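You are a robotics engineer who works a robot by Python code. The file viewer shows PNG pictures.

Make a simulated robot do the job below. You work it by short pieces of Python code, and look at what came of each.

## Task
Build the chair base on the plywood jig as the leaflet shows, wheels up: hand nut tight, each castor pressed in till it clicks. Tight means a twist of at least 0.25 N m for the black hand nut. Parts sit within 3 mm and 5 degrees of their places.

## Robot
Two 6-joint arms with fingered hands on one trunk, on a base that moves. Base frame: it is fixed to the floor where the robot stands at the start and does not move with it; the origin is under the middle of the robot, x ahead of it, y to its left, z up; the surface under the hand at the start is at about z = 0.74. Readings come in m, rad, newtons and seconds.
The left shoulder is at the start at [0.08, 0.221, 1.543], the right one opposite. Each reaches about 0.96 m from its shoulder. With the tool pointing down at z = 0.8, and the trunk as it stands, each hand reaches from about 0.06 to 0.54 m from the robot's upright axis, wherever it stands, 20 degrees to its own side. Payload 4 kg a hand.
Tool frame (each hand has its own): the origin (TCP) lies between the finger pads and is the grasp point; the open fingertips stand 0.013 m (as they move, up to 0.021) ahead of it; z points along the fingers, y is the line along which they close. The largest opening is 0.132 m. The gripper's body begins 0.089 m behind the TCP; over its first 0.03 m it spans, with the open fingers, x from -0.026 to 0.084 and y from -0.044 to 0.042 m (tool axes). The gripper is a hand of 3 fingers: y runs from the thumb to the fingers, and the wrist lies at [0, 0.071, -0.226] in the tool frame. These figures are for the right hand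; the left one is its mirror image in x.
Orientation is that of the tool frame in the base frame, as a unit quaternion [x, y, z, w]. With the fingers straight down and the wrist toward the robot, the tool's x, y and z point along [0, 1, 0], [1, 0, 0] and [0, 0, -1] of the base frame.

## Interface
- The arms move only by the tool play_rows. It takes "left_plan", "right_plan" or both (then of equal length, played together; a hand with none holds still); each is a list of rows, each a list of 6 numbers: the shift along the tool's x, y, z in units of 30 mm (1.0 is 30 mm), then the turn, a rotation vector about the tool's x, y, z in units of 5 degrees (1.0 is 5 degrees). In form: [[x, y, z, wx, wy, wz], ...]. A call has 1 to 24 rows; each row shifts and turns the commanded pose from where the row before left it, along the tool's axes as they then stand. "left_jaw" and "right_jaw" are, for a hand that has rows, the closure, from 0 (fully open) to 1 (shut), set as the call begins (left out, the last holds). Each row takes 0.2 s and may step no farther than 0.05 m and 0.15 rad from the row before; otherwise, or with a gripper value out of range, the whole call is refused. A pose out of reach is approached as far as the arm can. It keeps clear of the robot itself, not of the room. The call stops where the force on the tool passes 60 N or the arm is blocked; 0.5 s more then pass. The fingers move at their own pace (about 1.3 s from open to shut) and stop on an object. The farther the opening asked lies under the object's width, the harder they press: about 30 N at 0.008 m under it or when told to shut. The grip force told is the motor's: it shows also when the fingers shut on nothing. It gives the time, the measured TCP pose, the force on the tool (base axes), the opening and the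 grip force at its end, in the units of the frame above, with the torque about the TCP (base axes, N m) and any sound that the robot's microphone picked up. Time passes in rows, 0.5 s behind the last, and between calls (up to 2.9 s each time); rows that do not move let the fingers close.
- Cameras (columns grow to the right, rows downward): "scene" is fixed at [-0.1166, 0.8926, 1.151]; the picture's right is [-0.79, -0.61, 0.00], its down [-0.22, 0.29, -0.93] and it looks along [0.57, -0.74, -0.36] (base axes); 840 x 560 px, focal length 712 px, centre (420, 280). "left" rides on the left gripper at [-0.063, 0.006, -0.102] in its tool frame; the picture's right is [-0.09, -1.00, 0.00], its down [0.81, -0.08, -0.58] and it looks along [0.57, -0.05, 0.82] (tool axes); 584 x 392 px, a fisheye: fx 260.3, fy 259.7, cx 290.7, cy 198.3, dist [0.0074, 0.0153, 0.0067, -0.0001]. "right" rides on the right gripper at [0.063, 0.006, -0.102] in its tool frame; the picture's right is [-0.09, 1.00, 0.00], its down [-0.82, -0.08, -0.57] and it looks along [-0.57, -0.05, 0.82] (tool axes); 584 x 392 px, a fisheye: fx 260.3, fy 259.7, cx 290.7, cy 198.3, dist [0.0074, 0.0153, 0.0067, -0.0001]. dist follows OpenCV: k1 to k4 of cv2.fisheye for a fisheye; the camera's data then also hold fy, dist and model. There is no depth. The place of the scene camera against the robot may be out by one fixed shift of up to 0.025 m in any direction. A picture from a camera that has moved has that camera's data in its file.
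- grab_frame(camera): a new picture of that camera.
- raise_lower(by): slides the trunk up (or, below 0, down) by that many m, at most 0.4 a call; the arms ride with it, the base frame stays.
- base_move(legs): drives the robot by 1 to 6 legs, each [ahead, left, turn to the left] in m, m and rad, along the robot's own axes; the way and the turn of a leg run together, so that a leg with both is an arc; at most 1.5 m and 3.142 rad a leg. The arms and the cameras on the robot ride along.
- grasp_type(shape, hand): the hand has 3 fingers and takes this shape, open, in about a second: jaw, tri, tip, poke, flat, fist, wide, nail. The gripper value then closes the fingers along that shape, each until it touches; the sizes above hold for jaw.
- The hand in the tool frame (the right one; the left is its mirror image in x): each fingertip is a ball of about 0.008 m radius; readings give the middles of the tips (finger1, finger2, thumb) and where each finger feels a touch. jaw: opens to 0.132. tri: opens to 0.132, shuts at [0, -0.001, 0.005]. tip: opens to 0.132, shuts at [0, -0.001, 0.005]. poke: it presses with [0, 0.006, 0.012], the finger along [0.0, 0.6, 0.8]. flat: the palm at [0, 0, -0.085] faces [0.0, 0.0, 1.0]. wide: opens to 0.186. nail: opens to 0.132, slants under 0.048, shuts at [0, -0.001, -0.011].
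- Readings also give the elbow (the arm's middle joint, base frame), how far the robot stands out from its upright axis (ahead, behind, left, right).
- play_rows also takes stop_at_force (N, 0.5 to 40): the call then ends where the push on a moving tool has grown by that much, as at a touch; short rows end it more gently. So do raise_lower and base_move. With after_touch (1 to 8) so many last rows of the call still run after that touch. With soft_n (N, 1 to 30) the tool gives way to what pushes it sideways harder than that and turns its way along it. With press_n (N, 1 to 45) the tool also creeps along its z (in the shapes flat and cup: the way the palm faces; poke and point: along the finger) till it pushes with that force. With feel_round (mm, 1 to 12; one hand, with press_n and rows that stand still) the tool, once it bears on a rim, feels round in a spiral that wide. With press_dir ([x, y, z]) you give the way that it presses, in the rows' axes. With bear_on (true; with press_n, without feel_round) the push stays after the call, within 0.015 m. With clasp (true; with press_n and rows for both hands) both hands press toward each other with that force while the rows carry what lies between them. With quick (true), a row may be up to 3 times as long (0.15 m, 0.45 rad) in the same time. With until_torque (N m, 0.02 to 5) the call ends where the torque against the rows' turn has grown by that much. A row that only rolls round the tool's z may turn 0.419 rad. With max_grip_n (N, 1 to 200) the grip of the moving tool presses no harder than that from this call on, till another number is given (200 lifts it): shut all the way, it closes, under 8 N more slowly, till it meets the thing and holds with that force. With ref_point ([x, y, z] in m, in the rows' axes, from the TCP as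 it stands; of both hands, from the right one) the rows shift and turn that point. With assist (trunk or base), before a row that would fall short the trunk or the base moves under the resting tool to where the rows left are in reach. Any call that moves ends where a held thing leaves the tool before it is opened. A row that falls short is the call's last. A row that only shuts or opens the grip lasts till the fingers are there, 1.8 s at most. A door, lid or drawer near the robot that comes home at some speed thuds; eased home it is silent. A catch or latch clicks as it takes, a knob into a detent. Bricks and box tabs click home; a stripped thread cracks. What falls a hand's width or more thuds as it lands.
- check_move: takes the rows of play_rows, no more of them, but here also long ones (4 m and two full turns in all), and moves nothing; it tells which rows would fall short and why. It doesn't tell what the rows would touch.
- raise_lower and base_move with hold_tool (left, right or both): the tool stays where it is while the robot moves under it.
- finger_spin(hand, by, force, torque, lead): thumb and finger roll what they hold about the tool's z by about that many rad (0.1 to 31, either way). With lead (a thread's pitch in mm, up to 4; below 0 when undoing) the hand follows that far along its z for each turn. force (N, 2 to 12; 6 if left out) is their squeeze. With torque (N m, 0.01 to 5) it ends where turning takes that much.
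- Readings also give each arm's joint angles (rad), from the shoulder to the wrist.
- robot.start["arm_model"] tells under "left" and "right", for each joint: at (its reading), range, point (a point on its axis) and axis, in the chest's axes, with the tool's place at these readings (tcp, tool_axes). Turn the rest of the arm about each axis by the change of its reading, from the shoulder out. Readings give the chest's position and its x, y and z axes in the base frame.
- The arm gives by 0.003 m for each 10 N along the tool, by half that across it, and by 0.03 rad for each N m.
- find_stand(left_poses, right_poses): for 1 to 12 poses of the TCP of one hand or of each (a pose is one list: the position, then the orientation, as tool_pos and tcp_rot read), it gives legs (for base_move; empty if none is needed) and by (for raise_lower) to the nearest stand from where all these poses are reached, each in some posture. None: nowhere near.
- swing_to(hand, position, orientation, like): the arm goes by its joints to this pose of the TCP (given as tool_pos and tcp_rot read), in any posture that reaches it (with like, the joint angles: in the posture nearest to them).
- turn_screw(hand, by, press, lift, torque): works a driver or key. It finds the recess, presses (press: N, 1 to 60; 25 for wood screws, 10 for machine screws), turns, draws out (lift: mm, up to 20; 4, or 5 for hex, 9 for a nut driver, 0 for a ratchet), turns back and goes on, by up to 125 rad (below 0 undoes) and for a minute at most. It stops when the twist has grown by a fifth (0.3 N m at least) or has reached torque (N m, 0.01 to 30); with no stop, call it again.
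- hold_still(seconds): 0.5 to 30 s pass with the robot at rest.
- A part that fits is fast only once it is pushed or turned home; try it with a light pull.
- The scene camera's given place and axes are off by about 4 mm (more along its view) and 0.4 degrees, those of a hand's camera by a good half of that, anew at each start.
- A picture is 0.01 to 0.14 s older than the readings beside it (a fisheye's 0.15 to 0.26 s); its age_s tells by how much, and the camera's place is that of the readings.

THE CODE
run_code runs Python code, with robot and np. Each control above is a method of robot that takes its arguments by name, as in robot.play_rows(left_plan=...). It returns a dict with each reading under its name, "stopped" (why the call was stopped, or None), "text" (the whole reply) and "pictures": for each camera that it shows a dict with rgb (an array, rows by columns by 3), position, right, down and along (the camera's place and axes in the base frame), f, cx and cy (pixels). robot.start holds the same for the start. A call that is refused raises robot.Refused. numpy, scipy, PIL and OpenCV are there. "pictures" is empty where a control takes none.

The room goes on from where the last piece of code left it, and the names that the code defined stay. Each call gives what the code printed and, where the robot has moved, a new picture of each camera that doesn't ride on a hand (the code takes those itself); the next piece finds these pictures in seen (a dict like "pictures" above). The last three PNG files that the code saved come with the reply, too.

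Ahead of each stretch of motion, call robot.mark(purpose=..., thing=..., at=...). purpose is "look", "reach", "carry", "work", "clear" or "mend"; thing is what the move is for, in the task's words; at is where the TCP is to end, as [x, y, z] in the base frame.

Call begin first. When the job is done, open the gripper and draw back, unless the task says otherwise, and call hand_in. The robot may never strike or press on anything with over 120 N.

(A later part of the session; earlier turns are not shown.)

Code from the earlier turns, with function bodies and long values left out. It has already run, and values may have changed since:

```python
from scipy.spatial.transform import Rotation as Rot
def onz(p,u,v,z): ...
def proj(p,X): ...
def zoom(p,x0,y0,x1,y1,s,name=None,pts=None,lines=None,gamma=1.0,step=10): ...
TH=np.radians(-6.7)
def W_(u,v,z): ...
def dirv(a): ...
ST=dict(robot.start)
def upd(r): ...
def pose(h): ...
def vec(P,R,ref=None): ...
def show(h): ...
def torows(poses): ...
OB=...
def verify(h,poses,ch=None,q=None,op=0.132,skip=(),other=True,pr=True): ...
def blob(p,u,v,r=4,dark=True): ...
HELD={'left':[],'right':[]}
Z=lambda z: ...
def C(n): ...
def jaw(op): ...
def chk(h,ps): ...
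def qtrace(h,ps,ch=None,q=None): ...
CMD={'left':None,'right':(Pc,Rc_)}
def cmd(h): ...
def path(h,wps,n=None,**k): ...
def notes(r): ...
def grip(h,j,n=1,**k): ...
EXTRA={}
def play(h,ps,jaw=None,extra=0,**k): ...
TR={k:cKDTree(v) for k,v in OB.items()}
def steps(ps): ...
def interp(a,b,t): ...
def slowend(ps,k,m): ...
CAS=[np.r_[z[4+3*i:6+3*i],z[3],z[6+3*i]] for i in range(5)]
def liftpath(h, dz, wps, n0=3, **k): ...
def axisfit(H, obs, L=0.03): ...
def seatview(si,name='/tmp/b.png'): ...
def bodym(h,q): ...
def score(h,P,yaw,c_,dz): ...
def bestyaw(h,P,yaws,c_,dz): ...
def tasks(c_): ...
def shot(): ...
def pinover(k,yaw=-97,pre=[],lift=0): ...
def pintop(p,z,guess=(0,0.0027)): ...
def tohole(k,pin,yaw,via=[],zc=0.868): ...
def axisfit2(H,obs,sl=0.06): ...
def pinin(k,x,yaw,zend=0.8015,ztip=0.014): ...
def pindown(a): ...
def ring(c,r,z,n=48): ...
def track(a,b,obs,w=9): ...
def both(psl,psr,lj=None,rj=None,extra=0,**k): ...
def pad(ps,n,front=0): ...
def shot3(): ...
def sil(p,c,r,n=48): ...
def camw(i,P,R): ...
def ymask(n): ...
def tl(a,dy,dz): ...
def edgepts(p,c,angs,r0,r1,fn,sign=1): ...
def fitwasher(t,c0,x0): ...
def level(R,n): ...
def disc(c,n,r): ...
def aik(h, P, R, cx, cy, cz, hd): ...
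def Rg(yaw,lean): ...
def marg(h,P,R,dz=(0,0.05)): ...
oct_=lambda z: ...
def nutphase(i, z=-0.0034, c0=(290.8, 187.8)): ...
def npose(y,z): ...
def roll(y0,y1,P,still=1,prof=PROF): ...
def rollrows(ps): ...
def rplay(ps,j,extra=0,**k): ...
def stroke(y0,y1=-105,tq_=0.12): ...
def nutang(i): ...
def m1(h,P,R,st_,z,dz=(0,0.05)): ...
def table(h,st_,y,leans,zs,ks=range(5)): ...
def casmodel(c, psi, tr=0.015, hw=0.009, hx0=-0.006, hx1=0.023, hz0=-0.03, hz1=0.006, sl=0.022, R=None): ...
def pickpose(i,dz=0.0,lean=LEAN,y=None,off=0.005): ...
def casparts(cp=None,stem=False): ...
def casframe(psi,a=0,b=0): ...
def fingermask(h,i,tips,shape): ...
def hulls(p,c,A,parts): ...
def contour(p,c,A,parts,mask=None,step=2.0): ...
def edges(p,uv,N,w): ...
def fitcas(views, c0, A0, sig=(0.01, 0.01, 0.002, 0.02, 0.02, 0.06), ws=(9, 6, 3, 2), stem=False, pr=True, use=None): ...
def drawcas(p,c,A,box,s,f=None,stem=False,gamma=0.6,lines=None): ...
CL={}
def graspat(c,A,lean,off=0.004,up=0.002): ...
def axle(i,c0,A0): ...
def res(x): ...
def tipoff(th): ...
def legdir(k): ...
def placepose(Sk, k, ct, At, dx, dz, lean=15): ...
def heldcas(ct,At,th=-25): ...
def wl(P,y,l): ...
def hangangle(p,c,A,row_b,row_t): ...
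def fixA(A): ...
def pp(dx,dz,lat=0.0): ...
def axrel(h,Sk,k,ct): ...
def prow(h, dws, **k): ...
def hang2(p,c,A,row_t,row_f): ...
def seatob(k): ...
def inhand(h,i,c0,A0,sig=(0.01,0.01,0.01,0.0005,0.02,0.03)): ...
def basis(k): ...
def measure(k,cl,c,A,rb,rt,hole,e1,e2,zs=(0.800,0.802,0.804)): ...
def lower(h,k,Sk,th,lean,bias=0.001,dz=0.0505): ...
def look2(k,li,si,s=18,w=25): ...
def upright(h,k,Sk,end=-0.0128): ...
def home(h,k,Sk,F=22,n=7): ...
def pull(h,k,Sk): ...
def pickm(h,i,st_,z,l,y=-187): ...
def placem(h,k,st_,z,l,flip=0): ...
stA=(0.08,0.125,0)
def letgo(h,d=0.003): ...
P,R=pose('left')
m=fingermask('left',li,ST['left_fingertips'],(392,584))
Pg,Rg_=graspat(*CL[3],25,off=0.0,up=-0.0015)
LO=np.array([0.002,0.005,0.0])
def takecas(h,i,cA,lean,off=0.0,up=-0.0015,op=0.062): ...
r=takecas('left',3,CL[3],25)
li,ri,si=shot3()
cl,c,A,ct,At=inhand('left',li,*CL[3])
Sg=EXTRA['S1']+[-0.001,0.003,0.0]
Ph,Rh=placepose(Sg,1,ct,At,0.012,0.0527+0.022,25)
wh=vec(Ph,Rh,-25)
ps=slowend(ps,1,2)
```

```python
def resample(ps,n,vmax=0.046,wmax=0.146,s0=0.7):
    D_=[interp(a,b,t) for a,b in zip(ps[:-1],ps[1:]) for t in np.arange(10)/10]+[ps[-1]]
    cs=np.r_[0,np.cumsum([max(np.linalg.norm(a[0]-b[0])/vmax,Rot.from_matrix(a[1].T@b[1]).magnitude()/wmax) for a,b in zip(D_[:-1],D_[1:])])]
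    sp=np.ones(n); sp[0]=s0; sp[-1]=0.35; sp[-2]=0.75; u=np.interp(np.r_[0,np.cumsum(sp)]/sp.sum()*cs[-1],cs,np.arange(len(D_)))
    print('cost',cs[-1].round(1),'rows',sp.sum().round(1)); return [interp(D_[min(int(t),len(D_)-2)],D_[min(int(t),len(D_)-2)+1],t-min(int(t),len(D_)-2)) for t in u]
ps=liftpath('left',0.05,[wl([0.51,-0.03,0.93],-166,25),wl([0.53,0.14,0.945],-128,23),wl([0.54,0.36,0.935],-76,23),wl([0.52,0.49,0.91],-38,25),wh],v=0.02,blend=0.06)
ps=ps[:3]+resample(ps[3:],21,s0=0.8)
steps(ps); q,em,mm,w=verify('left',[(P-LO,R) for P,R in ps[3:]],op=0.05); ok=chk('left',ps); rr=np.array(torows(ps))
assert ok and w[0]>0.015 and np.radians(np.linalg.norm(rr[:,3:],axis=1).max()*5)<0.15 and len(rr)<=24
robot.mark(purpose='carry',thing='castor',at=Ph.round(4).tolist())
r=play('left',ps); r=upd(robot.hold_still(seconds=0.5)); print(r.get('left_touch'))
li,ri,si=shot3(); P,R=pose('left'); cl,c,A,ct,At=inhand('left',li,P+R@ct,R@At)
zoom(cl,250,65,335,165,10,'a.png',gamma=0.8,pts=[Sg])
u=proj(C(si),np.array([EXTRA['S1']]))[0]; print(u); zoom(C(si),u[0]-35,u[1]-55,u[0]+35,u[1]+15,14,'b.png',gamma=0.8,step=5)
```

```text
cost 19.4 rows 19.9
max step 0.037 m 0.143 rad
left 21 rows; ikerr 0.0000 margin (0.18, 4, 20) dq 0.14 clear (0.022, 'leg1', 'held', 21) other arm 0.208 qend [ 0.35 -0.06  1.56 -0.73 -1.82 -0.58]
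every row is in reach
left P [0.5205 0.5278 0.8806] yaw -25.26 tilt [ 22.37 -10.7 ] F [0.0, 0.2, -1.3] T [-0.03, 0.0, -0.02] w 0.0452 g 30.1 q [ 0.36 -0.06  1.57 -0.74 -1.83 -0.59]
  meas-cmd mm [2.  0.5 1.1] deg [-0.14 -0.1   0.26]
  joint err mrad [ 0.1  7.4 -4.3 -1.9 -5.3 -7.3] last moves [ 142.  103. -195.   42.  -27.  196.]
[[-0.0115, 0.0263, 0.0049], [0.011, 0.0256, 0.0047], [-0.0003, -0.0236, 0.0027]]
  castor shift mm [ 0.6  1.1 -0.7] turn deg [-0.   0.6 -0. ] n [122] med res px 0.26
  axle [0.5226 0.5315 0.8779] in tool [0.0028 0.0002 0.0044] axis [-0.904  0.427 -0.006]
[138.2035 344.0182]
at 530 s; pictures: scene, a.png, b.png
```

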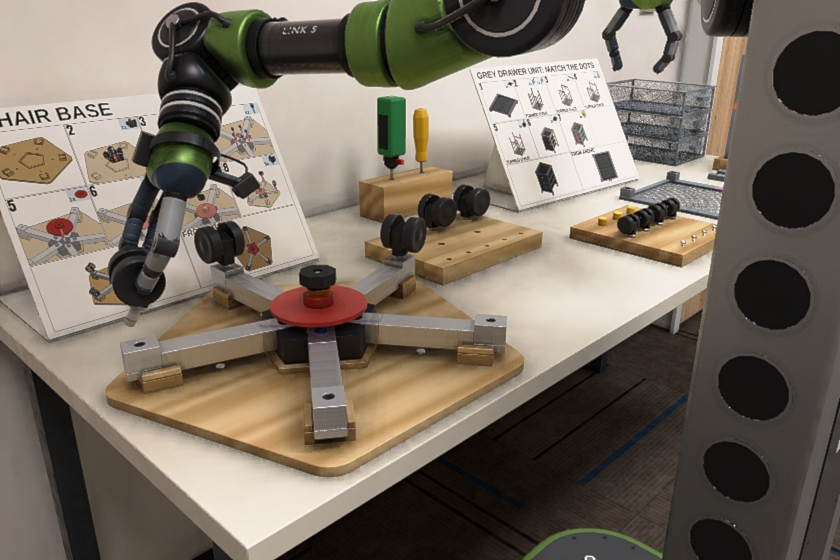

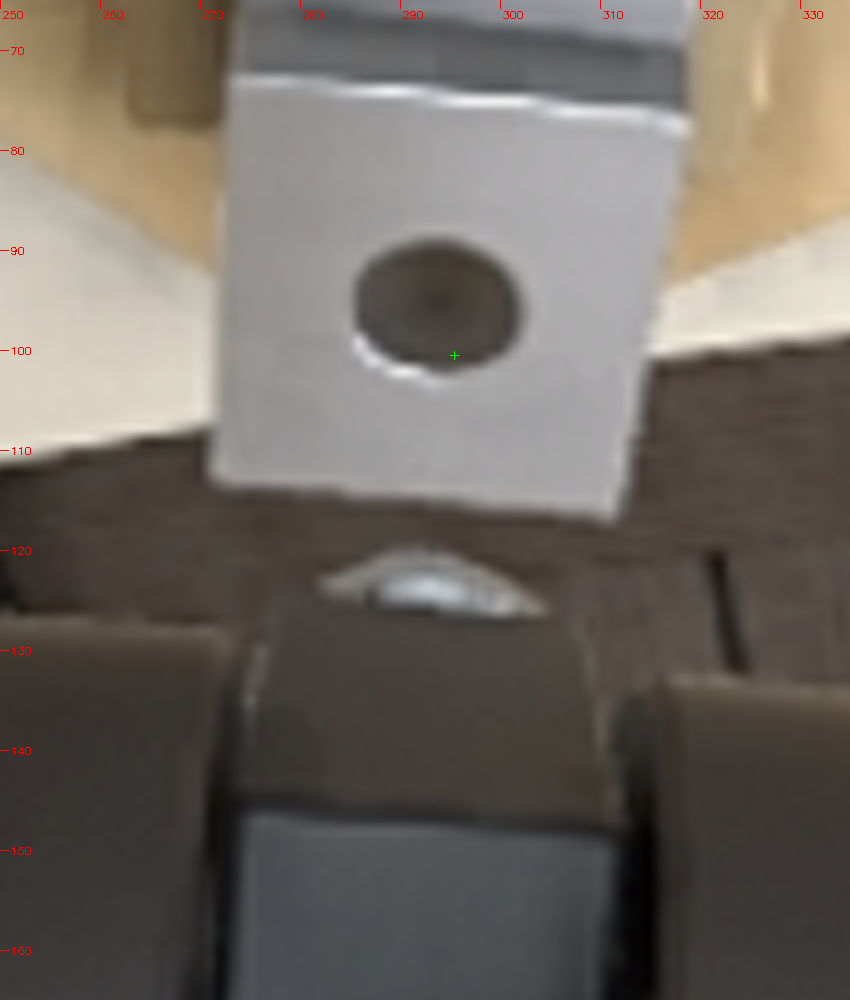

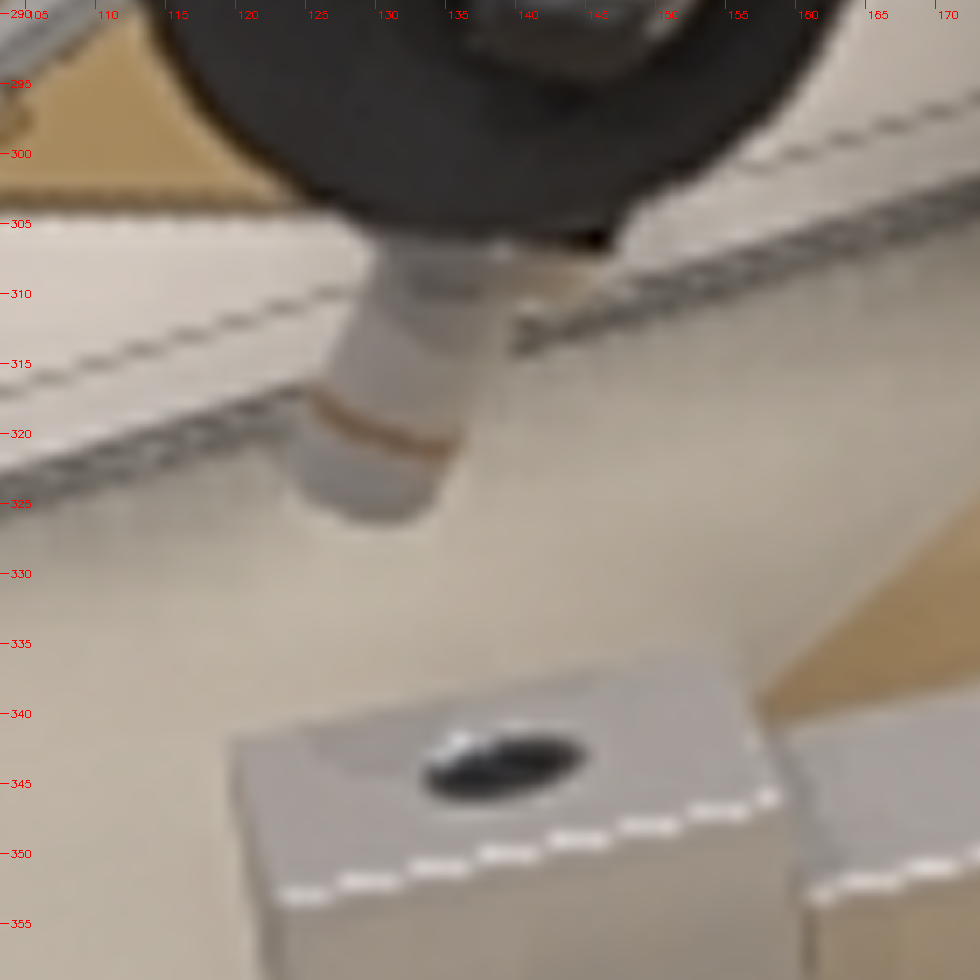

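```python
hp=blob(cl,293.7,95.7,r=12); print(hp, legdir(1)+90)
th=measure(1,cl,c,A,125.7,146.7,hp,(272.8,72.5),(319.0,77.3))
Sm=onz(C(si),139.1,343.9,0.8027); Sk=onz(cl,*hp,0.802); off=Sm-Sk; print(off.round(4))
A2=A@Rot.from_euler('x',th,degrees=True).as_matrix()
drawcas(C(si),c+off,A2,(100,240,180,360),9,'b.png',stem=True,gamma=0.7,lines=[ring(Sm,0.006,Sm[2])])
```

```text
(np.float64(293.77), np.float64(95.55)) 154.82
hang -29.0 [0.9 1.1]
0.8 [0.5255 0.5384 0.8   ] W 0.03 edge dir 154.4 axle-S [-0.0003  0.0075  0.0779] tip-S [-0.0007 -0.0065  0.0279]
0.802 [0.5249 0.537  0.802 ] W 0.0296 edge dir 154.4 axle-S [-0.0003  0.0059  0.0759] tip-S [-0.0006 -0.008   0.0259]
0.804 [0.5243 0.5356 0.804 ] W 0.0292 edge dir 154.4 axle-S [-0.0002  0.0044  0.0739] tip-S [-0.0005 -0.0096  0.0239]
[0.0007 0.0003 0.0007]
at 530 s; pictures: b.png
```

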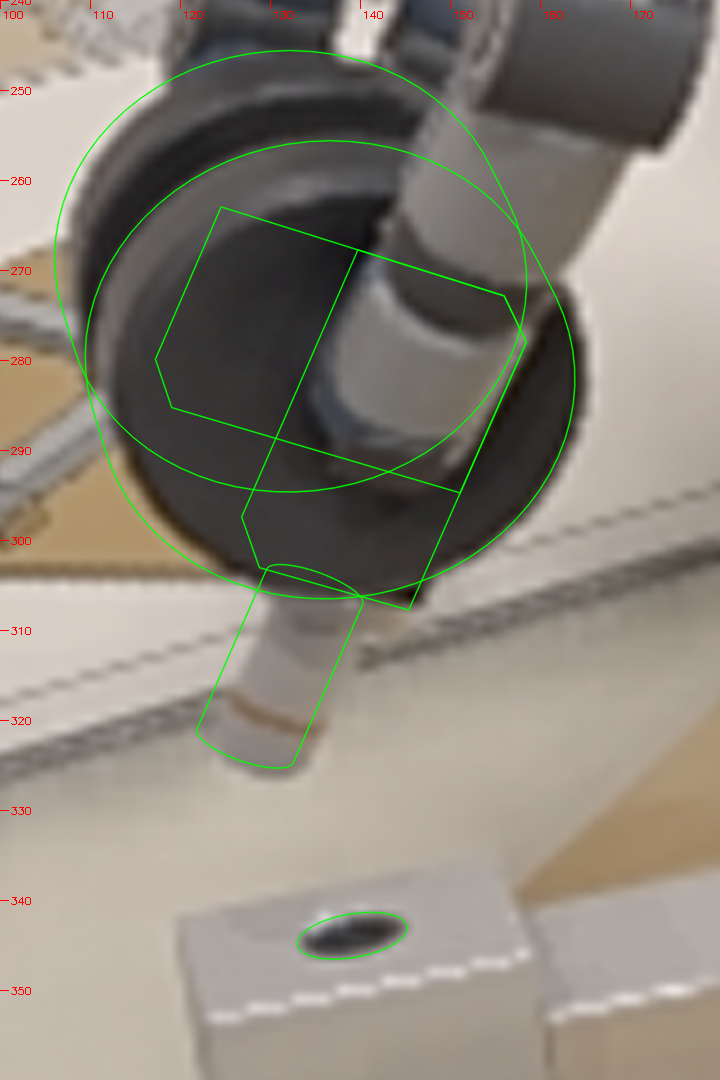

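```python
Sk=onz(cl,*hp,0.802); Sk[2]=0.803
dx=lower('left',1,Sk,th,25,bias=0.0007)
li,ri,si=shot3(); look2(1,li,si,w=30)
```

```text
dx 0.0132 turn [0.3 0.5 0. ]
every row is in reach
left P [0.5181 0.5202 0.8558] yaw -25.35 tilt [ 22.7  -10.38] F [-0.6, 0.0, -0.8] T [0.01, 0.02, -0.01] w 0.0452 g 30.3 q [ 0.34 -0.06  1.49 -0.73 -1.79 -0.53]
  meas-cmd mm [ 1.8 -0.8  0.2] deg [-0.15 -0.02  0.06]
  joint err mrad [-3.6  4.7 -4.7 -0.4 -2.5 -0.2] last moves [ -0.   6. -35.   4.  21.  20.]
[-0.0011  0.0137  0.05  ]
at 532 s; pictures: scene, a.png, b.png
```

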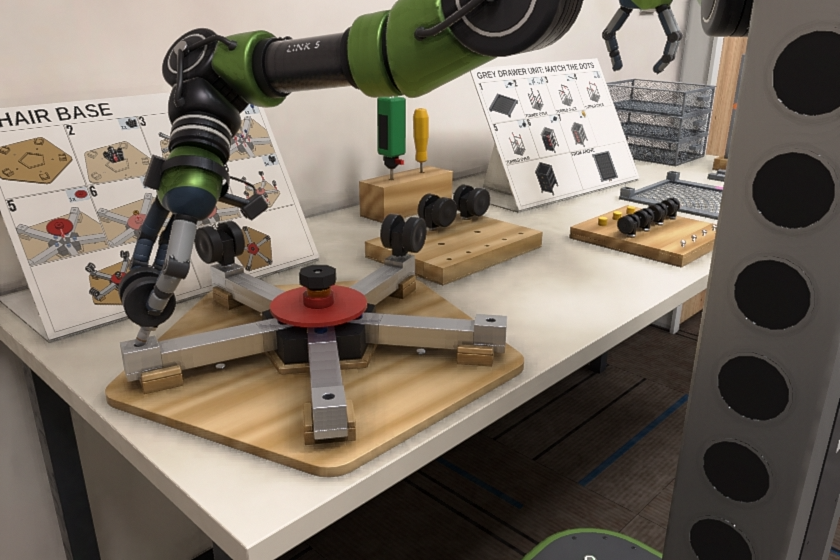

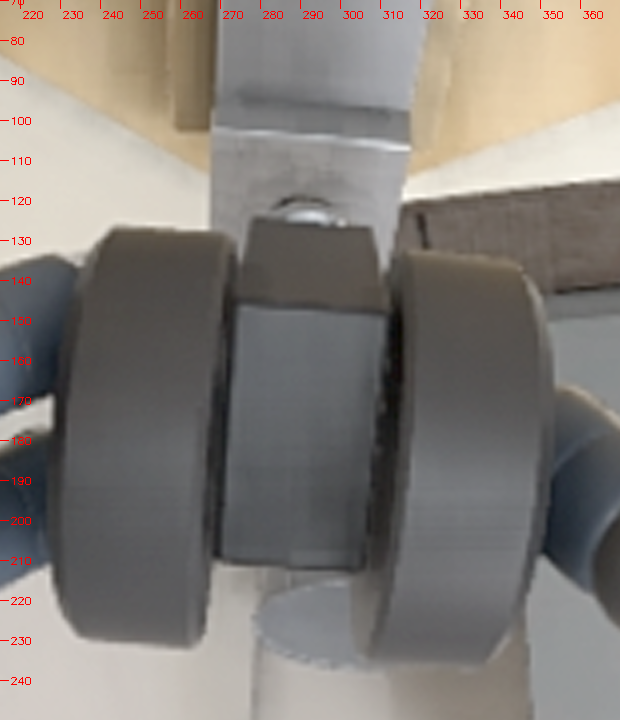

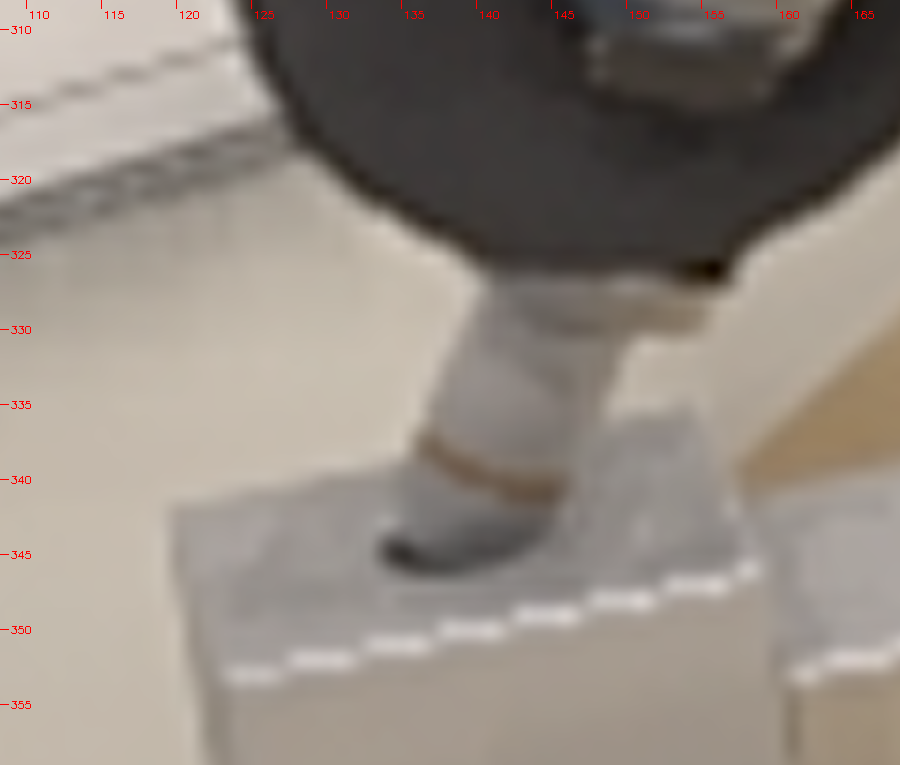

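```python
def upright(h,k,Sk,end=-0.0132):
    B=basis(k); Pc,Rc_=cmd(h); P,R=pose(h); now=B.T@((Pc+Rc_@ct+P+R@ct)/2-Sk); me=axrel(h,Sk,k,ct); d=B@np.array([0,end-now[1],0]); dl=-me[0]*0.8*B[:,0]; print('travel',(B.T@(d+dl)).round(4))
    robot.mark(purpose='work',thing='castor stem upright into its socket',at=(P+d+Z(-0.007)).round(4).tolist())
    r=prow(h,[dl,np.zeros(3)]+[d/11]*11+[np.zeros(3)]*3,press_n=3); a=axrel(h,Sk,k,ct); print(a,r[h+'_mean force'],r['stopped']); return a
a=upright('left',1,Sk)
if a[2]<0.0465:
    r=home('left',1,Sk)
li,ri,si=shot3(); look2(1,li,si,w=30)
```

```text
travel [ 0.0009 -0.0269  0.    ]
left P [0.5281 0.5443 0.8491] yaw -25.26 tilt [ 22.66 -10.51] F [2.2, -1.1, -0.6] T [-0.05, -0.1, 0.01] w 0.0452 g 30.3 q [ 0.4  -0.01  1.42 -0.74 -1.73 -0.56]
[ 0.0001 -0.0124  0.0433] [2.53, -0.77, -0.27] None
  >> heard: snap
left P [0.5287 0.5446 0.8349] yaw -25.23 tilt [ 23.41 -11.02] F [-1.7, 0.6, 22.0] T [0.06, -0.13, 0.03] w 0.0457 g 30.4 q [ 0.39  0.01  1.35 -0.74 -1.69 -0.51]
[-0.0003 -0.013   0.0292] [0.18, -0.27, 11.03] None snap
at 537 s; pictures: scene, a.png, b.png
```

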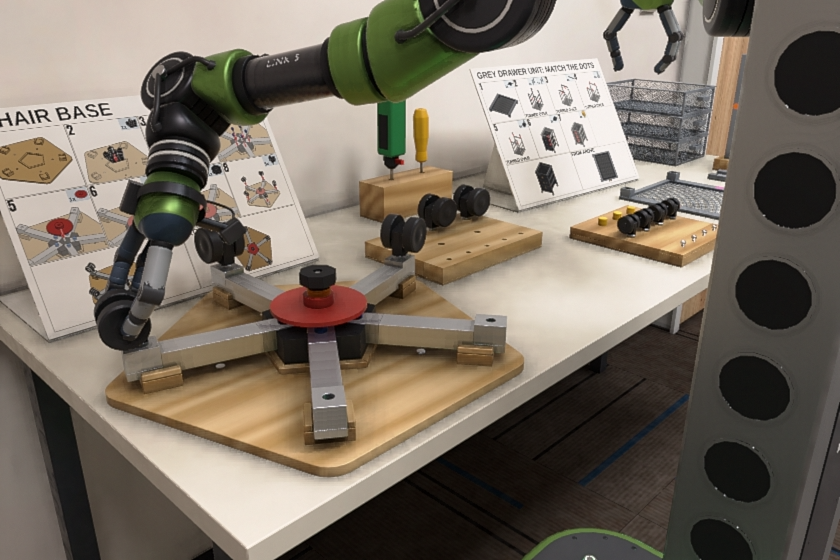

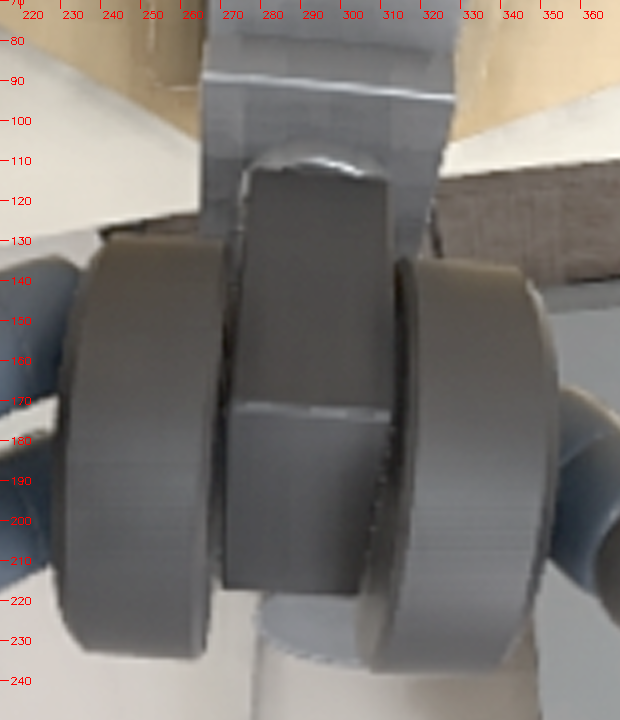

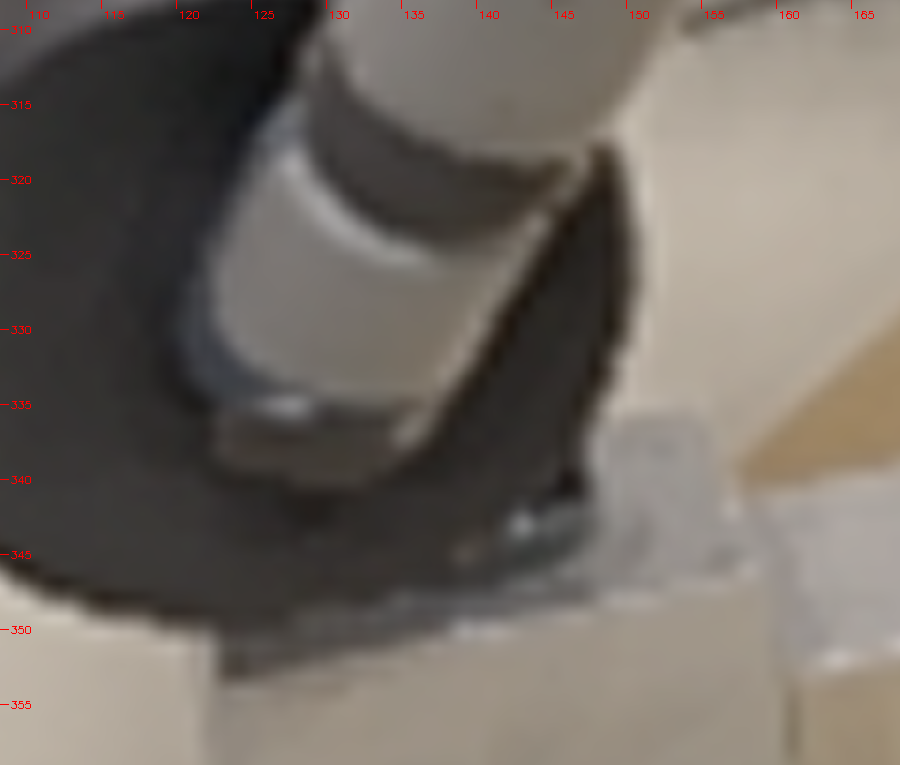

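```python
def pull(h,k,Sk,x=0.0025):
    P,R=pose(h); Pc,Rc_=cmd(h); F=ST[h+'_force'][2]; print('cmd-meas',(Pc-P).round(4),'F',F)
    d=np.clip(P[2]-Pc[2]+x,0.006,0.0145)
    robot.mark(purpose='work',thing='light pull on the castor',at=(P+Z(0.001)).round(4).tolist())
    r=prow(h,[Z(d*f) for f in(0.4,0.35,0.25)]+[np.zeros(3)]*3); print('rise',round(d,4),axrel(h,Sk,k,ct),r[h+'_mean force'],r['stopped'],r.get('heard')); return r
r=pull('left',1,Sk); seatob(1)
li,ri,si=shot3(); look2(1,li,si,w=30)
def Rh_(h,y,l): return Rg(y,l if h=='left' else l)
def pm(h,P,R,st_,z,dz): 
    b=W_(st_[0],st_[1],0); o=[aik(h,P+Z(d),R,b[0],b[1],z,np.radians(st_[2])+TH) for d in dz]; return o[0][0],float(min(x[1] for x in o))
res=[]
for u in(0.04,0.08):
  for v in(0.0,0.06,0.125,0.17,0.22):
    for hd in range(-30,61,10):
      for z in(1.45,1.52,1.58):
        row={}
        for h in('left','right'):
          for k in(2,3):
            best=(-1,)
            for l in(0,10,20,30):
              q,mg=placem(h,k,(u,v,hd),z,l); best=max(best,(round(mg,2),l,round(q[5],1),round(q[3],1)))
            row[h[0],k]=best
        res.append(((u,v,hd,z),row))
for key in((('l',3),('r',2)),(('r',3),('r',2)),(('l',3),('l',2)),(('r',3),('l',2))):
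    print(key)
    for s,row in sorted(res,key=lambda t:-min(t[1][key[0]][0],t[1][key[1]][0]))[:6]: print('  ',s,[tuple(float(x) for x in row[kk]) for kk in key])
```

```text
cmd-meas [-0.0017  0.0012 -0.0105] F 22.0
left P [0.5274 0.5452 0.8356] yaw -25.19 tilt [ 22.65 -10.67] F [1.0, -1.2, -6.4] T [-0.06, -0.16, -0.05] w 0.0455 g 30.1 q [ 0.4  -0.    1.38 -0.74 -1.7  -0.53]
rise 0.013 [ 0.0011 -0.0129  0.0298] [0.99, -0.89, -5.35] None None
(('l', 3), ('r', 2))
   (0.08, 0.125, 60, 1.58) [(0.76, 0.0, 1.7, 0.7), (0.19, 30.0, 0.1, 0.7)]
   (0.08, 0.17, 50, 1.58) [(0.76, 10.0, 1.9, 0.8), (0.17, 30.0, 0.1, 0.7)]
   (0.08, 0.17, 60, 1.58) [(0.65, 0.0, 1.8, 0.7), (0.15, 30.0, 0.1, 0.7)]
   (0.04, 0.125, 60, 1.58) [(0.58, 0.0, 1.7, 0.7), (0.14, 30.0, 0.0, 0.6)]
   (0.08, 0.22, 50, 1.58) [(0.64, 10.0, 2.0, 0.8), (0.13, 30.0, 0.1, 0.7)]
   (0.04, 0.17, 50, 1.58) [(0.61, 10.0, 1.9, 0.8), (0.12, 30.0, -0.0, 0.6)]
(('r', 3), ('r', 2))
   (0.04, 0.22, 60, 1.58) [(-0.09, 0.0, -0.3, -0.2), (0.05, 30.0, 0.0, 0.6)]
   (0.04, 0.22, 40, 1.58) [(-0.1, 0.0, -0.5, -0.3), (0.08, 30.0, -0.0, 0.6)]
   (0.04, 0.22, 50, 1.58) [(-0.1, 0.0, -0.4, -0.2), (0.07, 30.0, 0.0, 0.6)]
   (0.04, 0.17, 50, 1.58) [(-0.12, 0.0, -0.4, -0.3), (0.12, 30.0, -0.0, 0.6)]
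   (0.04, 0.17, 60, 1.58) [(-0.12, 0.0, -0.3, -0.2), (0.09, 30.0, 0.0, 0.6)]
   (0.08, 0.22, 60, 1.58) [(-0.12, 0.0, -0.1, -0.1), (0.12, 30.0, 0.1, 0.7)]
(('l', 3), ('l', 2))
   (0.04, 0.125, 60, 1.58) [(0.58, 0.0, 1.7, 0.7), (-0.07, 0.0, 0.3, 0.2)]
   (0.04, 0.22, 60, 1.58) [(0.56, 0.0, 2.0, 0.7), (-0.07, 0.0, 0.5, 0.3)]
   (0.08, 0.0, 50, 1.58) [(0.54, 0.0, 1.4, 0.7), (-0.07, 0.0, 0.1, 0.1)]
   (0.08, 0.06, 60, 1.58) [(0.64, 0.0, 1.5, 0.7), (-0.07, 0.0, 0.2, 0.1)]
   (0.04, 0.17, 60, 1.58) [(0.61, 0.0, 1.8, 0.7), (-0.08, 0.0, 0.4, 0.3)]
   (0.04, 0.0, 40, 1.58) [(0.55, 0.0, 1.4, 0.7), (-0.09, 10.0, 0.3, -0.0)]
(('r', 3), ('l', 2))
   (0.04, 0.0, 40, 1.58) [(-0.06, 0.0, -0.5, -0.3), (-0.09, 10.0, 0.3, -0.0)]
   (0.04, 0.22, 60, 1.58) [(-0.09, 0.0, -0.3, -0.2), (-0.07, 0.0, 0.5, 0.3)]
   (0.04, 0.22, 20, 1.58) [(-0.05, 0.0, -0.6, -0.4), (-0.1, 0.0, 0.5, 0.3)]
   (0.04, 0.22, 30, 1.58) [(-0.08, 0.0, -0.6, -0.4), (-0.1, 0.0, 0.5, 0.4)]
   (0.04, 0.22, 40, 1.58) [(-0.1, 0.0, -0.5, -0.3), (-0.1, 0.0, 0.5, 0.4)]
   (0.04, 0.22, 50, 1.58) [(-0.1, 0.0, -0.4, -0.2), (-0.09, 0.0, 0.5, 0.4)]
at 539 s; pictures: scene, a.png, b.png
```

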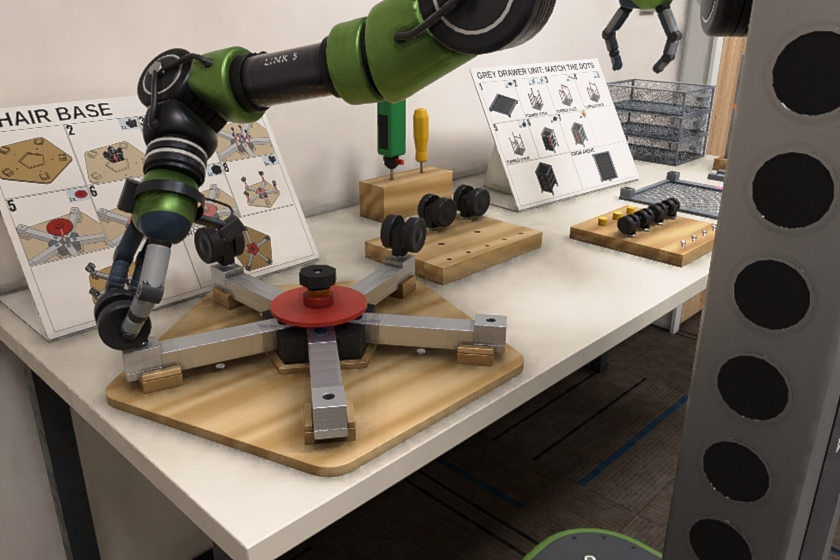

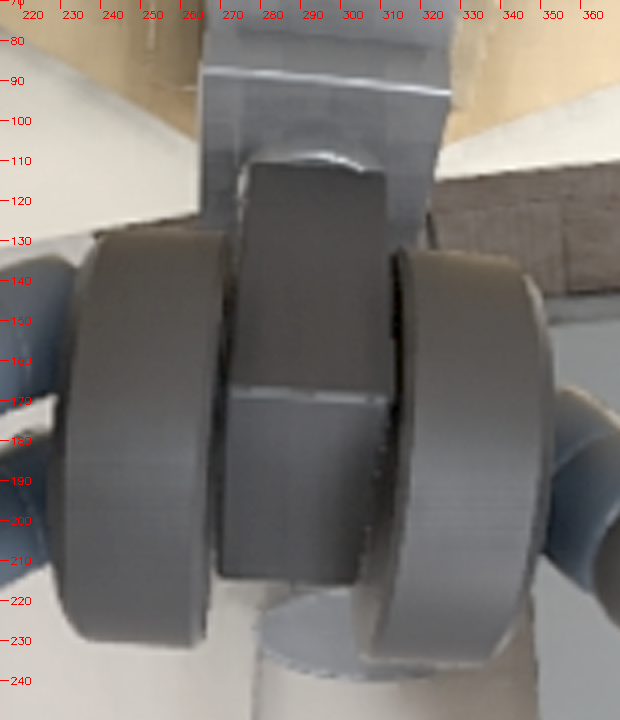

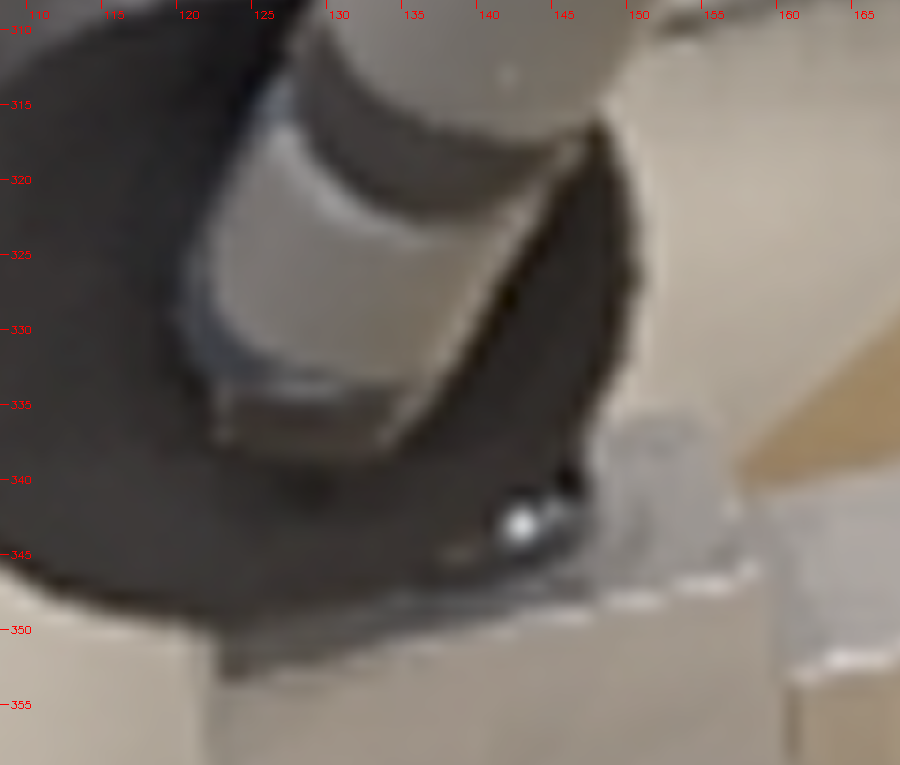

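```python
def pk(h,i,st_,z,l,y): return pm(h,np.r_[CAS[i][:2],0.804],Rg(y,l),st_,z,(0,0.05,0.1))
def pl(h,k,st_,z,l,flip):
    R_=Rg(legdir(k)-90+flip,l); o=[pm(h,np.r_[(EXTRA['S%d'%k]+t*dirv(legdir(k)))[:2],0.833],R_,st_,z,(0,0.05)) for t in(-0.014,0.013)]; return o[0][0],min(x[1] for x in o)
print('right hand, camera inward, stand A')
for z in(1.40,1.45,1.52,1.58):
    print(z,'C2',[round(pk('right',2,stA,z,-l,-7)[1],2) for l in(0,10,15,25)],'C4',[round(pk('right',4,stA,z,-l,-7)[1],2) for l in(0,10,15,25)],'S3',[round(pl('right',3,stA,z,-l,180)[1],2) for l in(0,10,15,25,35)],'S2',[round(pl('right',2,stA,z,-l,180)[1],2) for l in(0,10,15,25,35)])
print(pk('right',2,stA,1.52,-15,-7)[0].round(2),pk('right',4,stA,1.52,-15,-7)[0].round(2),pl('right',3,stA,1.52,-15,180)[0].round(2),pl('right',2,stA,1.52,-15,180)[0].round(2))
for v in(0.125,0.17,0.22):
  for hd in(0,10,20,30,40):
    s=(0.08,v,hd)
    for z in(1.45,1.52):
        print(s,z,'C2',[round(pk('right',2,s,z,-l,-7)[1],2) for l in(15,25)],'C4',[round(pk('right',4,s,z,-l,-7)[1],2) for l in(15,25)],'S3',[round(pl('right',3,s,z,-l,180)[1],2) for l in(15,25)],'S2',[round(pl('right',2,s,z,-l,180)[1],2) for l in(15,25)],pl('right',2,s,z,-15,180)[0].round(2))
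```

```text
right hand, camera inward, stand A
1.4 C2 [-0.55, -0.57, -0.57, -0.58] C4 [-0.59, -0.59, -0.59, -0.58] S3 [0.44, 0.21, 0.1, -0.09, -0.12] S2 [-0.54, -0.45, -0.41, -0.34, -0.28]
1.45 C2 [-0.42, -0.43, -0.43, -0.44] C4 [-0.45, -0.45, -0.45, -0.45] S3 [0.5, 0.27, 0.15, -0.09, -0.16] S2 [-0.54, -0.45, -0.41, -0.34, -0.27]
1.52 C2 [-0.21, -0.22, -0.22, -1.0] C4 [-0.24, -0.24, -0.24, -0.24] S3 [0.43, 0.18, 0.05, -0.16, -0.17] S2 [-1.0, -0.43, -0.39, -0.31, -0.23]
1.58 C2 [-1.0, -1.0, -1.0, -1.0] C4 [-1.0, -1.0, -1.0, -1.0] S3 [0.27, -0.01, -0.16, -0.16, -1.0] S2 [-1.0, -1.0, -1.0, -1.0, -1.0]
[-0.31  0.6   0.41  0.01 -1.76  0.41] [-0.14  0.46  0.67 -0.11 -1.86  0.25] [-1.13  0.11  1.27  0.76 -1.29  1.99] [-1.39  0.55  0.61 -0.25 -0.44 -2.4 ]
(0.08, 0.125, 0) 1.45 C2 [-0.43, -0.44] C4 [-0.45, -0.45] S3 [0.15, -0.09] S2 [-0.41, -0.34] [-1.39  0.43  1.03 -0.16 -0.73 -2.51]
(0.08, 0.125, 0) 1.52 C2 [-0.22, -1.0] C4 [-0.24, -0.24] S3 [0.05, -0.16] S2 [-0.39, -0.31] [-1.39  0.55  0.61 -0.25 -0.44 -2.4 ]
(0.08, 0.125, 10) 1.45 C2 [-0.48, -0.49] C4 [-0.49, -0.48] S3 [0.38, 0.17] S2 [-0.28, -0.24] [-1.29  0.36  1.14 -0.22 -0.78 -2.42]
(0.08, 0.125, 10) 1.52 C2 [-0.28, -0.28] C4 [-0.28, -0.28] S3 [0.3, 0.06] S2 [-0.26, -0.21] [-1.29  0.44  0.8  -0.3  -0.53 -2.31]
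(0.08, 0.125, 20) 1.45 C2 [-0.52, -0.53] C4 [-0.5, -0.5] S3 [0.52, 0.42] S2 [-0.2, -0.2] [-1.18  0.28  1.26 -0.26 -0.83 -2.35]
(0.08, 0.125, 20) 1.52 C2 [-0.32, -0.33] C4 [-0.3, -0.3] S3 [0.54, 0.33] S2 [-0.17, -0.17] [-1.18  0.34  0.96 -0.35 -0.6  -2.24]
(0.08, 0.125, 30) 1.45 C2 [-0.54, -0.55] C4 [-0.5, -0.49] S3 [0.56, 0.45] S2 [-0.17, -0.1] [-1.06  0.19  1.38 -0.31 -0.88 -2.28]
(0.08, 0.125, 30) 1.52 C2 [-0.34, -0.35] C4 [-0.3, -0.3] S3 [0.7, 0.56] S2 [-0.16, -0.12] [-1.06  0.24  1.1  -0.39 -0.67 -2.17]
(0.08, 0.125, 40) 1.45 C2 [-0.54, -0.55] C4 [-0.47, -0.46] S3 [0.49, 0.49] S2 [-0.01, 0.17] [-0.95  0.1   1.49 -0.34 -0.92 -2.22]
(0.08, 0.125, 40) 1.52 C2 [-0.34, -0.35] C4 [-0.28, -0.28] S3 [0.65, 0.63] S2 [-0.11, 0.06] [-0.95  0.14  1.23 -0.42 -0.72 -2.11]
(0.08, 0.17, 0) 1.45 C2 [-0.45, -0.45] C4 [-0.44, -0.43] S3 [0.4, 0.21] S2 [-0.44, -0.39] [-1.38  0.29  1.24 -0.14 -0.8  -2.55]
(0.08, 0.17, 0) 1.52 C2 [-0.24, -1.0] C4 [-0.23, -0.22] S3 [0.36, 0.09] S2 [-0.43, -0.37] [-1.38  0.35  0.94 -0.18 -0.56 -2.49]
(0.08, 0.17, 10) 1.45 C2 [-0.49, -0.5] C4 [-0.46, -0.45] S3 [0.45, 0.34] S2 [-0.36, -0.26] [-1.27  0.22  1.34 -0.2  -0.84 -2.45]
(0.08, 0.17, 10) 1.52 C2 [-0.29, -0.29] C4 [-0.27, -0.26] S3 [0.59, 0.35] S2 [-0.35, -0.29] [-1.27  0.27  1.05 -0.25 -0.61 -2.38]
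(0.08, 0.17, 20) 1.45 C2 [-0.52, -0.52] C4 [-0.47, -0.46] S3 [0.5, 0.38] S2 [-0.19, -0.02] [-1.17  0.15  1.43 -0.25 -0.87 -2.37]
(0.08, 0.17, 20) 1.52 C2 [-0.32, -0.32] C4 [-0.28, -0.27] S3 [0.65, 0.53] S2 [-0.27, -0.16] [-1.17  0.19  1.17 -0.32 -0.66 -2.28]
(0.08, 0.17, 30) 1.45 C2 [-0.53, -0.53] C4 [-0.45, -0.44] S3 [0.48, 0.43] S2 [0.05, 0.22] [-1.06  0.07  1.53 -0.3  -0.91 -2.29]
(0.08, 0.17, 30) 1.52 C2 [-0.33, -0.33] C4 [-0.27, -0.26] S3 [0.69, 0.57] S2 [-0.06, 0.11] [-1.06  0.1   1.28 -0.37 -0.71 -2.19]
(0.08, 0.17, 40) 1.45 C2 [-0.51, -0.51] C4 [-0.42, -0.39] S3 [0.41, 0.47] S2 [0.3, 0.46] [-0.95 -0.02  1.63 -0.35 -0.94 -2.22]
(0.08, 0.17, 40) 1.52 C2 [-0.32, -0.32] C4 [-0.24, -0.22] S3 [0.63, 0.61] S2 [0.21, 0.33] [-0.95  0.01  1.39 -0.42 -0.75 -2.12]
(0.08, 0.22, 0) 1.45 C2 [-0.45, -0.44] C4 [-0.41, -0.39] S3 [0.35, 0.25] S2 [-0.19, -0.07] [-1.35  0.14  1.44 -0.11 -0.85 -2.58]
(0.08, 0.22, 0) 1.52 C2 [-0.24, -0.23] C4 [-0.21, -0.19] S3 [0.5, 0.39] S2 [-0.33, -0.22] [-1.35  0.19  1.17 -0.14 -0.63 -2.54]
(0.08, 0.22, 10) 1.45 C2 [-0.48, -0.48] C4 [-0.43, -0.41] S3 [0.41, 0.29] S2 [-0.01, 0.14] [-1.26  0.08  1.52 -0.18 -0.87 -2.48]
(0.08, 0.22, 10) 1.52 C2 [-0.28, -0.28] C4 [-0.23, -0.22] S3 [0.56, 0.43] S2 [-0.13, 0.0] [-1.26  0.12  1.26 -0.22 -0.66 -2.42]
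(0.08, 0.22, 20) 1.45 C2 [-0.5, -0.49] C4 [-0.42, -0.4] S3 [0.46, 0.34] S2 [0.2, 0.35] [-1.16  0.01  1.6  -0.24 -0.9  -2.39]
(0.08, 0.22, 20) 1.52 C2 [-0.3, -0.3] C4 [-0.24, -0.22] S3 [0.62, 0.48] S2 [0.09, 0.24] [-1.16  0.04  1.35 -0.29 -0.7  -2.31]
(0.08, 0.22, 30) 1.45 C2 [-0.49, -0.48] C4 [-0.39, -0.37] S3 [0.39, 0.39] S2 [0.41, 0.52] [-1.07 -0.07  1.68 -0.3  -0.93 -2.3 ]
(0.08, 0.22, 30) 1.52 C2 [-0.3, -0.3] C4 [-0.22, -0.2] S3 [0.61, 0.53] S2 [0.32, 0.32] [-1.07 -0.04  1.44 -0.36 -0.73 -2.2 ]
(0.08, 0.22, 40) 1.45 C2 [-0.47, -0.45] C4 [-0.35, -0.31] S3 [0.33, 0.42] S2 [0.63, 0.53] [-0.97 -0.15  1.77 -0.35 -0.95 -2.21]
(0.08, 0.22, 40) 1.52 C2 [-0.28, -0.27] C4 [-0.18, -0.15] S3 [0.55, 0.58] S2 [0.51, 0.33] [-0.97 -0.12  1.53 -0.42 -0.76 -2.1 ]
at 539 s; pictures: none, as the robot has not moved
```

```python
print(robot.start['stands out'],ST['trunk travel left (down, up)'])
for u in(0.08,):
  for v in(0.05,0.09,0.125,0.16):
    for hd in(40,50,60,70):
      s=(u,v,hd); z=1.58
      print(s,'L S3',[round(pl('left',3,s,z,l,0)[1],2) for l in(10,15)],'R C4',[round(pk('right',4,s,z,l,-187)[1],2) for l in(10,20,30)],'R S2',[round(pl('right',2,s,z,l,0)[1],2) for l in(10,20,30)],pl('right',2,s,z,25,0)[0].round(2),pk('right',4,s,z,25,-187)[0].round(2))
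```

```text
[0.745, 0.29, 0.65, 0.301] [-0.774, 0.066]
(0.08, 0.05, 40) L S3 [0.58, 0.51] R C4 [0.02, 0.14, 0.3] R S2 [-1.0, -1.0, -1.0] [-0.73  0.72  0.21  0.63 -1.49  0.1 ] [ 0.35 -0.22  1.29 -0.96 -0.69 -2.31]
(0.08, 0.05, 50) L S3 [0.57, 0.5] R C4 [-0.15, -0.06, 0.02] R S2 [-1.0, -1.0, -1.0] [-0.58  0.69  0.21  0.65 -1.46  0.09] [ 0.67 -0.28  1.34 -0.94 -0.59 -2.4 ]
(0.08, 0.05, 60) L S3 [0.49, 0.39] R C4 [-0.35, -0.3, -0.16] R S2 [-1.0, -1.0, -1.0] [-0.42  0.65  0.21  0.66 -1.42  0.08] [ 1.02 -0.32  1.37 -0.88 -0.46 -2.59]
(0.08, 0.05, 70) L S3 [0.23, 0.11] R C4 [-0.3, -0.38, -0.35] R S2 [-1.0, -1.0, -1.0] [-0.24  0.53  0.38  0.65 -1.46  0.1 ] [ 1.41 -0.32  1.37 -0.67 -0.33 -2.92]
(0.08, 0.09, 40) L S3 [0.68, 0.6] R C4 [-0.12, 0.05, 0.16] R S2 [-1.0, -1.0, -1.0] [-0.72  0.69  0.21  0.63 -1.47  0.07] [ 0.52 -0.24  1.31 -0.93 -0.57 -2.45]
(0.08, 0.09, 50) L S3 [0.65, 0.58] R C4 [-0.21, -0.14, -0.02] R S2 [-1.0, -1.0, -1.0] [-0.57  0.65  0.21  0.64 -1.43  0.06] [ 0.85 -0.29  1.35 -0.87 -0.46 -2.6 ]
(0.08, 0.09, 60) L S3 [0.55, 0.44] R C4 [-0.28, -0.32, -0.26] R S2 [-1.0, -1.0, -1.0] [-0.41  0.54  0.36  0.65 -1.45  0.09] [ 1.23 -0.31  1.36 -0.68 -0.33 -2.91]
(0.08, 0.09, 70) L S3 [0.3, 0.17] R C4 [-0.13, -0.27, -0.33] R S2 [0.2, 0.23, 0.27] [-0.23  0.3   0.77  0.64 -1.59  0.19] [ 1.6  -0.3   1.35 -0.26 -0.26  2.83]
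(0.08, 0.125, 40) L S3 [0.76, 0.69] R C4 [-0.01, -0.11, 0.09] R S2 [-1.0, -1.0, -1.0] [-0.71  0.66  0.21  0.63 -1.45  0.04] [ 0.67 -0.25  1.31 -0.85 -0.47 -2.61]
(0.08, 0.125, 50) L S3 [0.73, 0.66] R C4 [-0.18, -0.19, -0.1] R S2 [-1.0, -1.0, -1.0] [-0.56  0.62  0.21  0.64 -1.41  0.04] [ 1.02 -0.29  1.34 -0.71 -0.36 -2.87]
(0.08, 0.125, 60) L S3 [0.6, 0.48] R C4 [-0.15, -0.26, -0.28] R S2 [0.15, 0.24, 0.26] [-0.4   0.33  0.73  0.64 -1.58  0.18] [ 1.39 -0.29  1.35 -0.34 -0.27  2.93]
(0.08, 0.125, 70) L S3 [0.36, 0.22] R C4 [-0.07, -0.12, -0.23] R S2 [0.16, 0.2, 0.23] [-0.22  0.17  0.95  0.64 -1.64  0.22] [ 1.75 -0.26  1.32  0.16 -0.26  2.33]
(0.08, 0.16, 40) L S3 [0.72, 0.79] R C4 [-0.01, -0.11, -0.01] R S2 [-1.0, -1.0, -1.0] [-0.7   0.62  0.21  0.62 -1.43  0.02] [ 0.83 -0.25  1.31 -0.71 -0.37 -2.85]
(0.08, 0.16, 50) L S3 [0.79, 0.73] R C4 [-0.09, -0.16, -0.15] R S2 [0.09, 0.22, 0.21] [-0.55  0.35  0.69  0.63 -1.58  0.16] [ 1.18 -0.27  1.33 -0.42 -0.28  3.03]
(0.08, 0.16, 60) L S3 [0.63, 0.51] R C4 [0.01, -0.14, -0.22] R S2 [0.16, 0.2, 0.23] [-0.39  0.19  0.93  0.64 -1.64  0.21] [ 1.54 -0.26  1.32  0.07 -0.26  2.43]
(0.08, 0.16, 70) L S3 [0.4, 0.27] R C4 [-0.17, -0.06, -0.09] R S2 [0.14, 0.18, 0.21] [-0.21  0.06  1.09  0.64 -1.67  0.23] [ 1.87 -0.21  1.28  0.45 -0.3   1.95]
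at 539 s; pictures: none, as the robot has not moved
```

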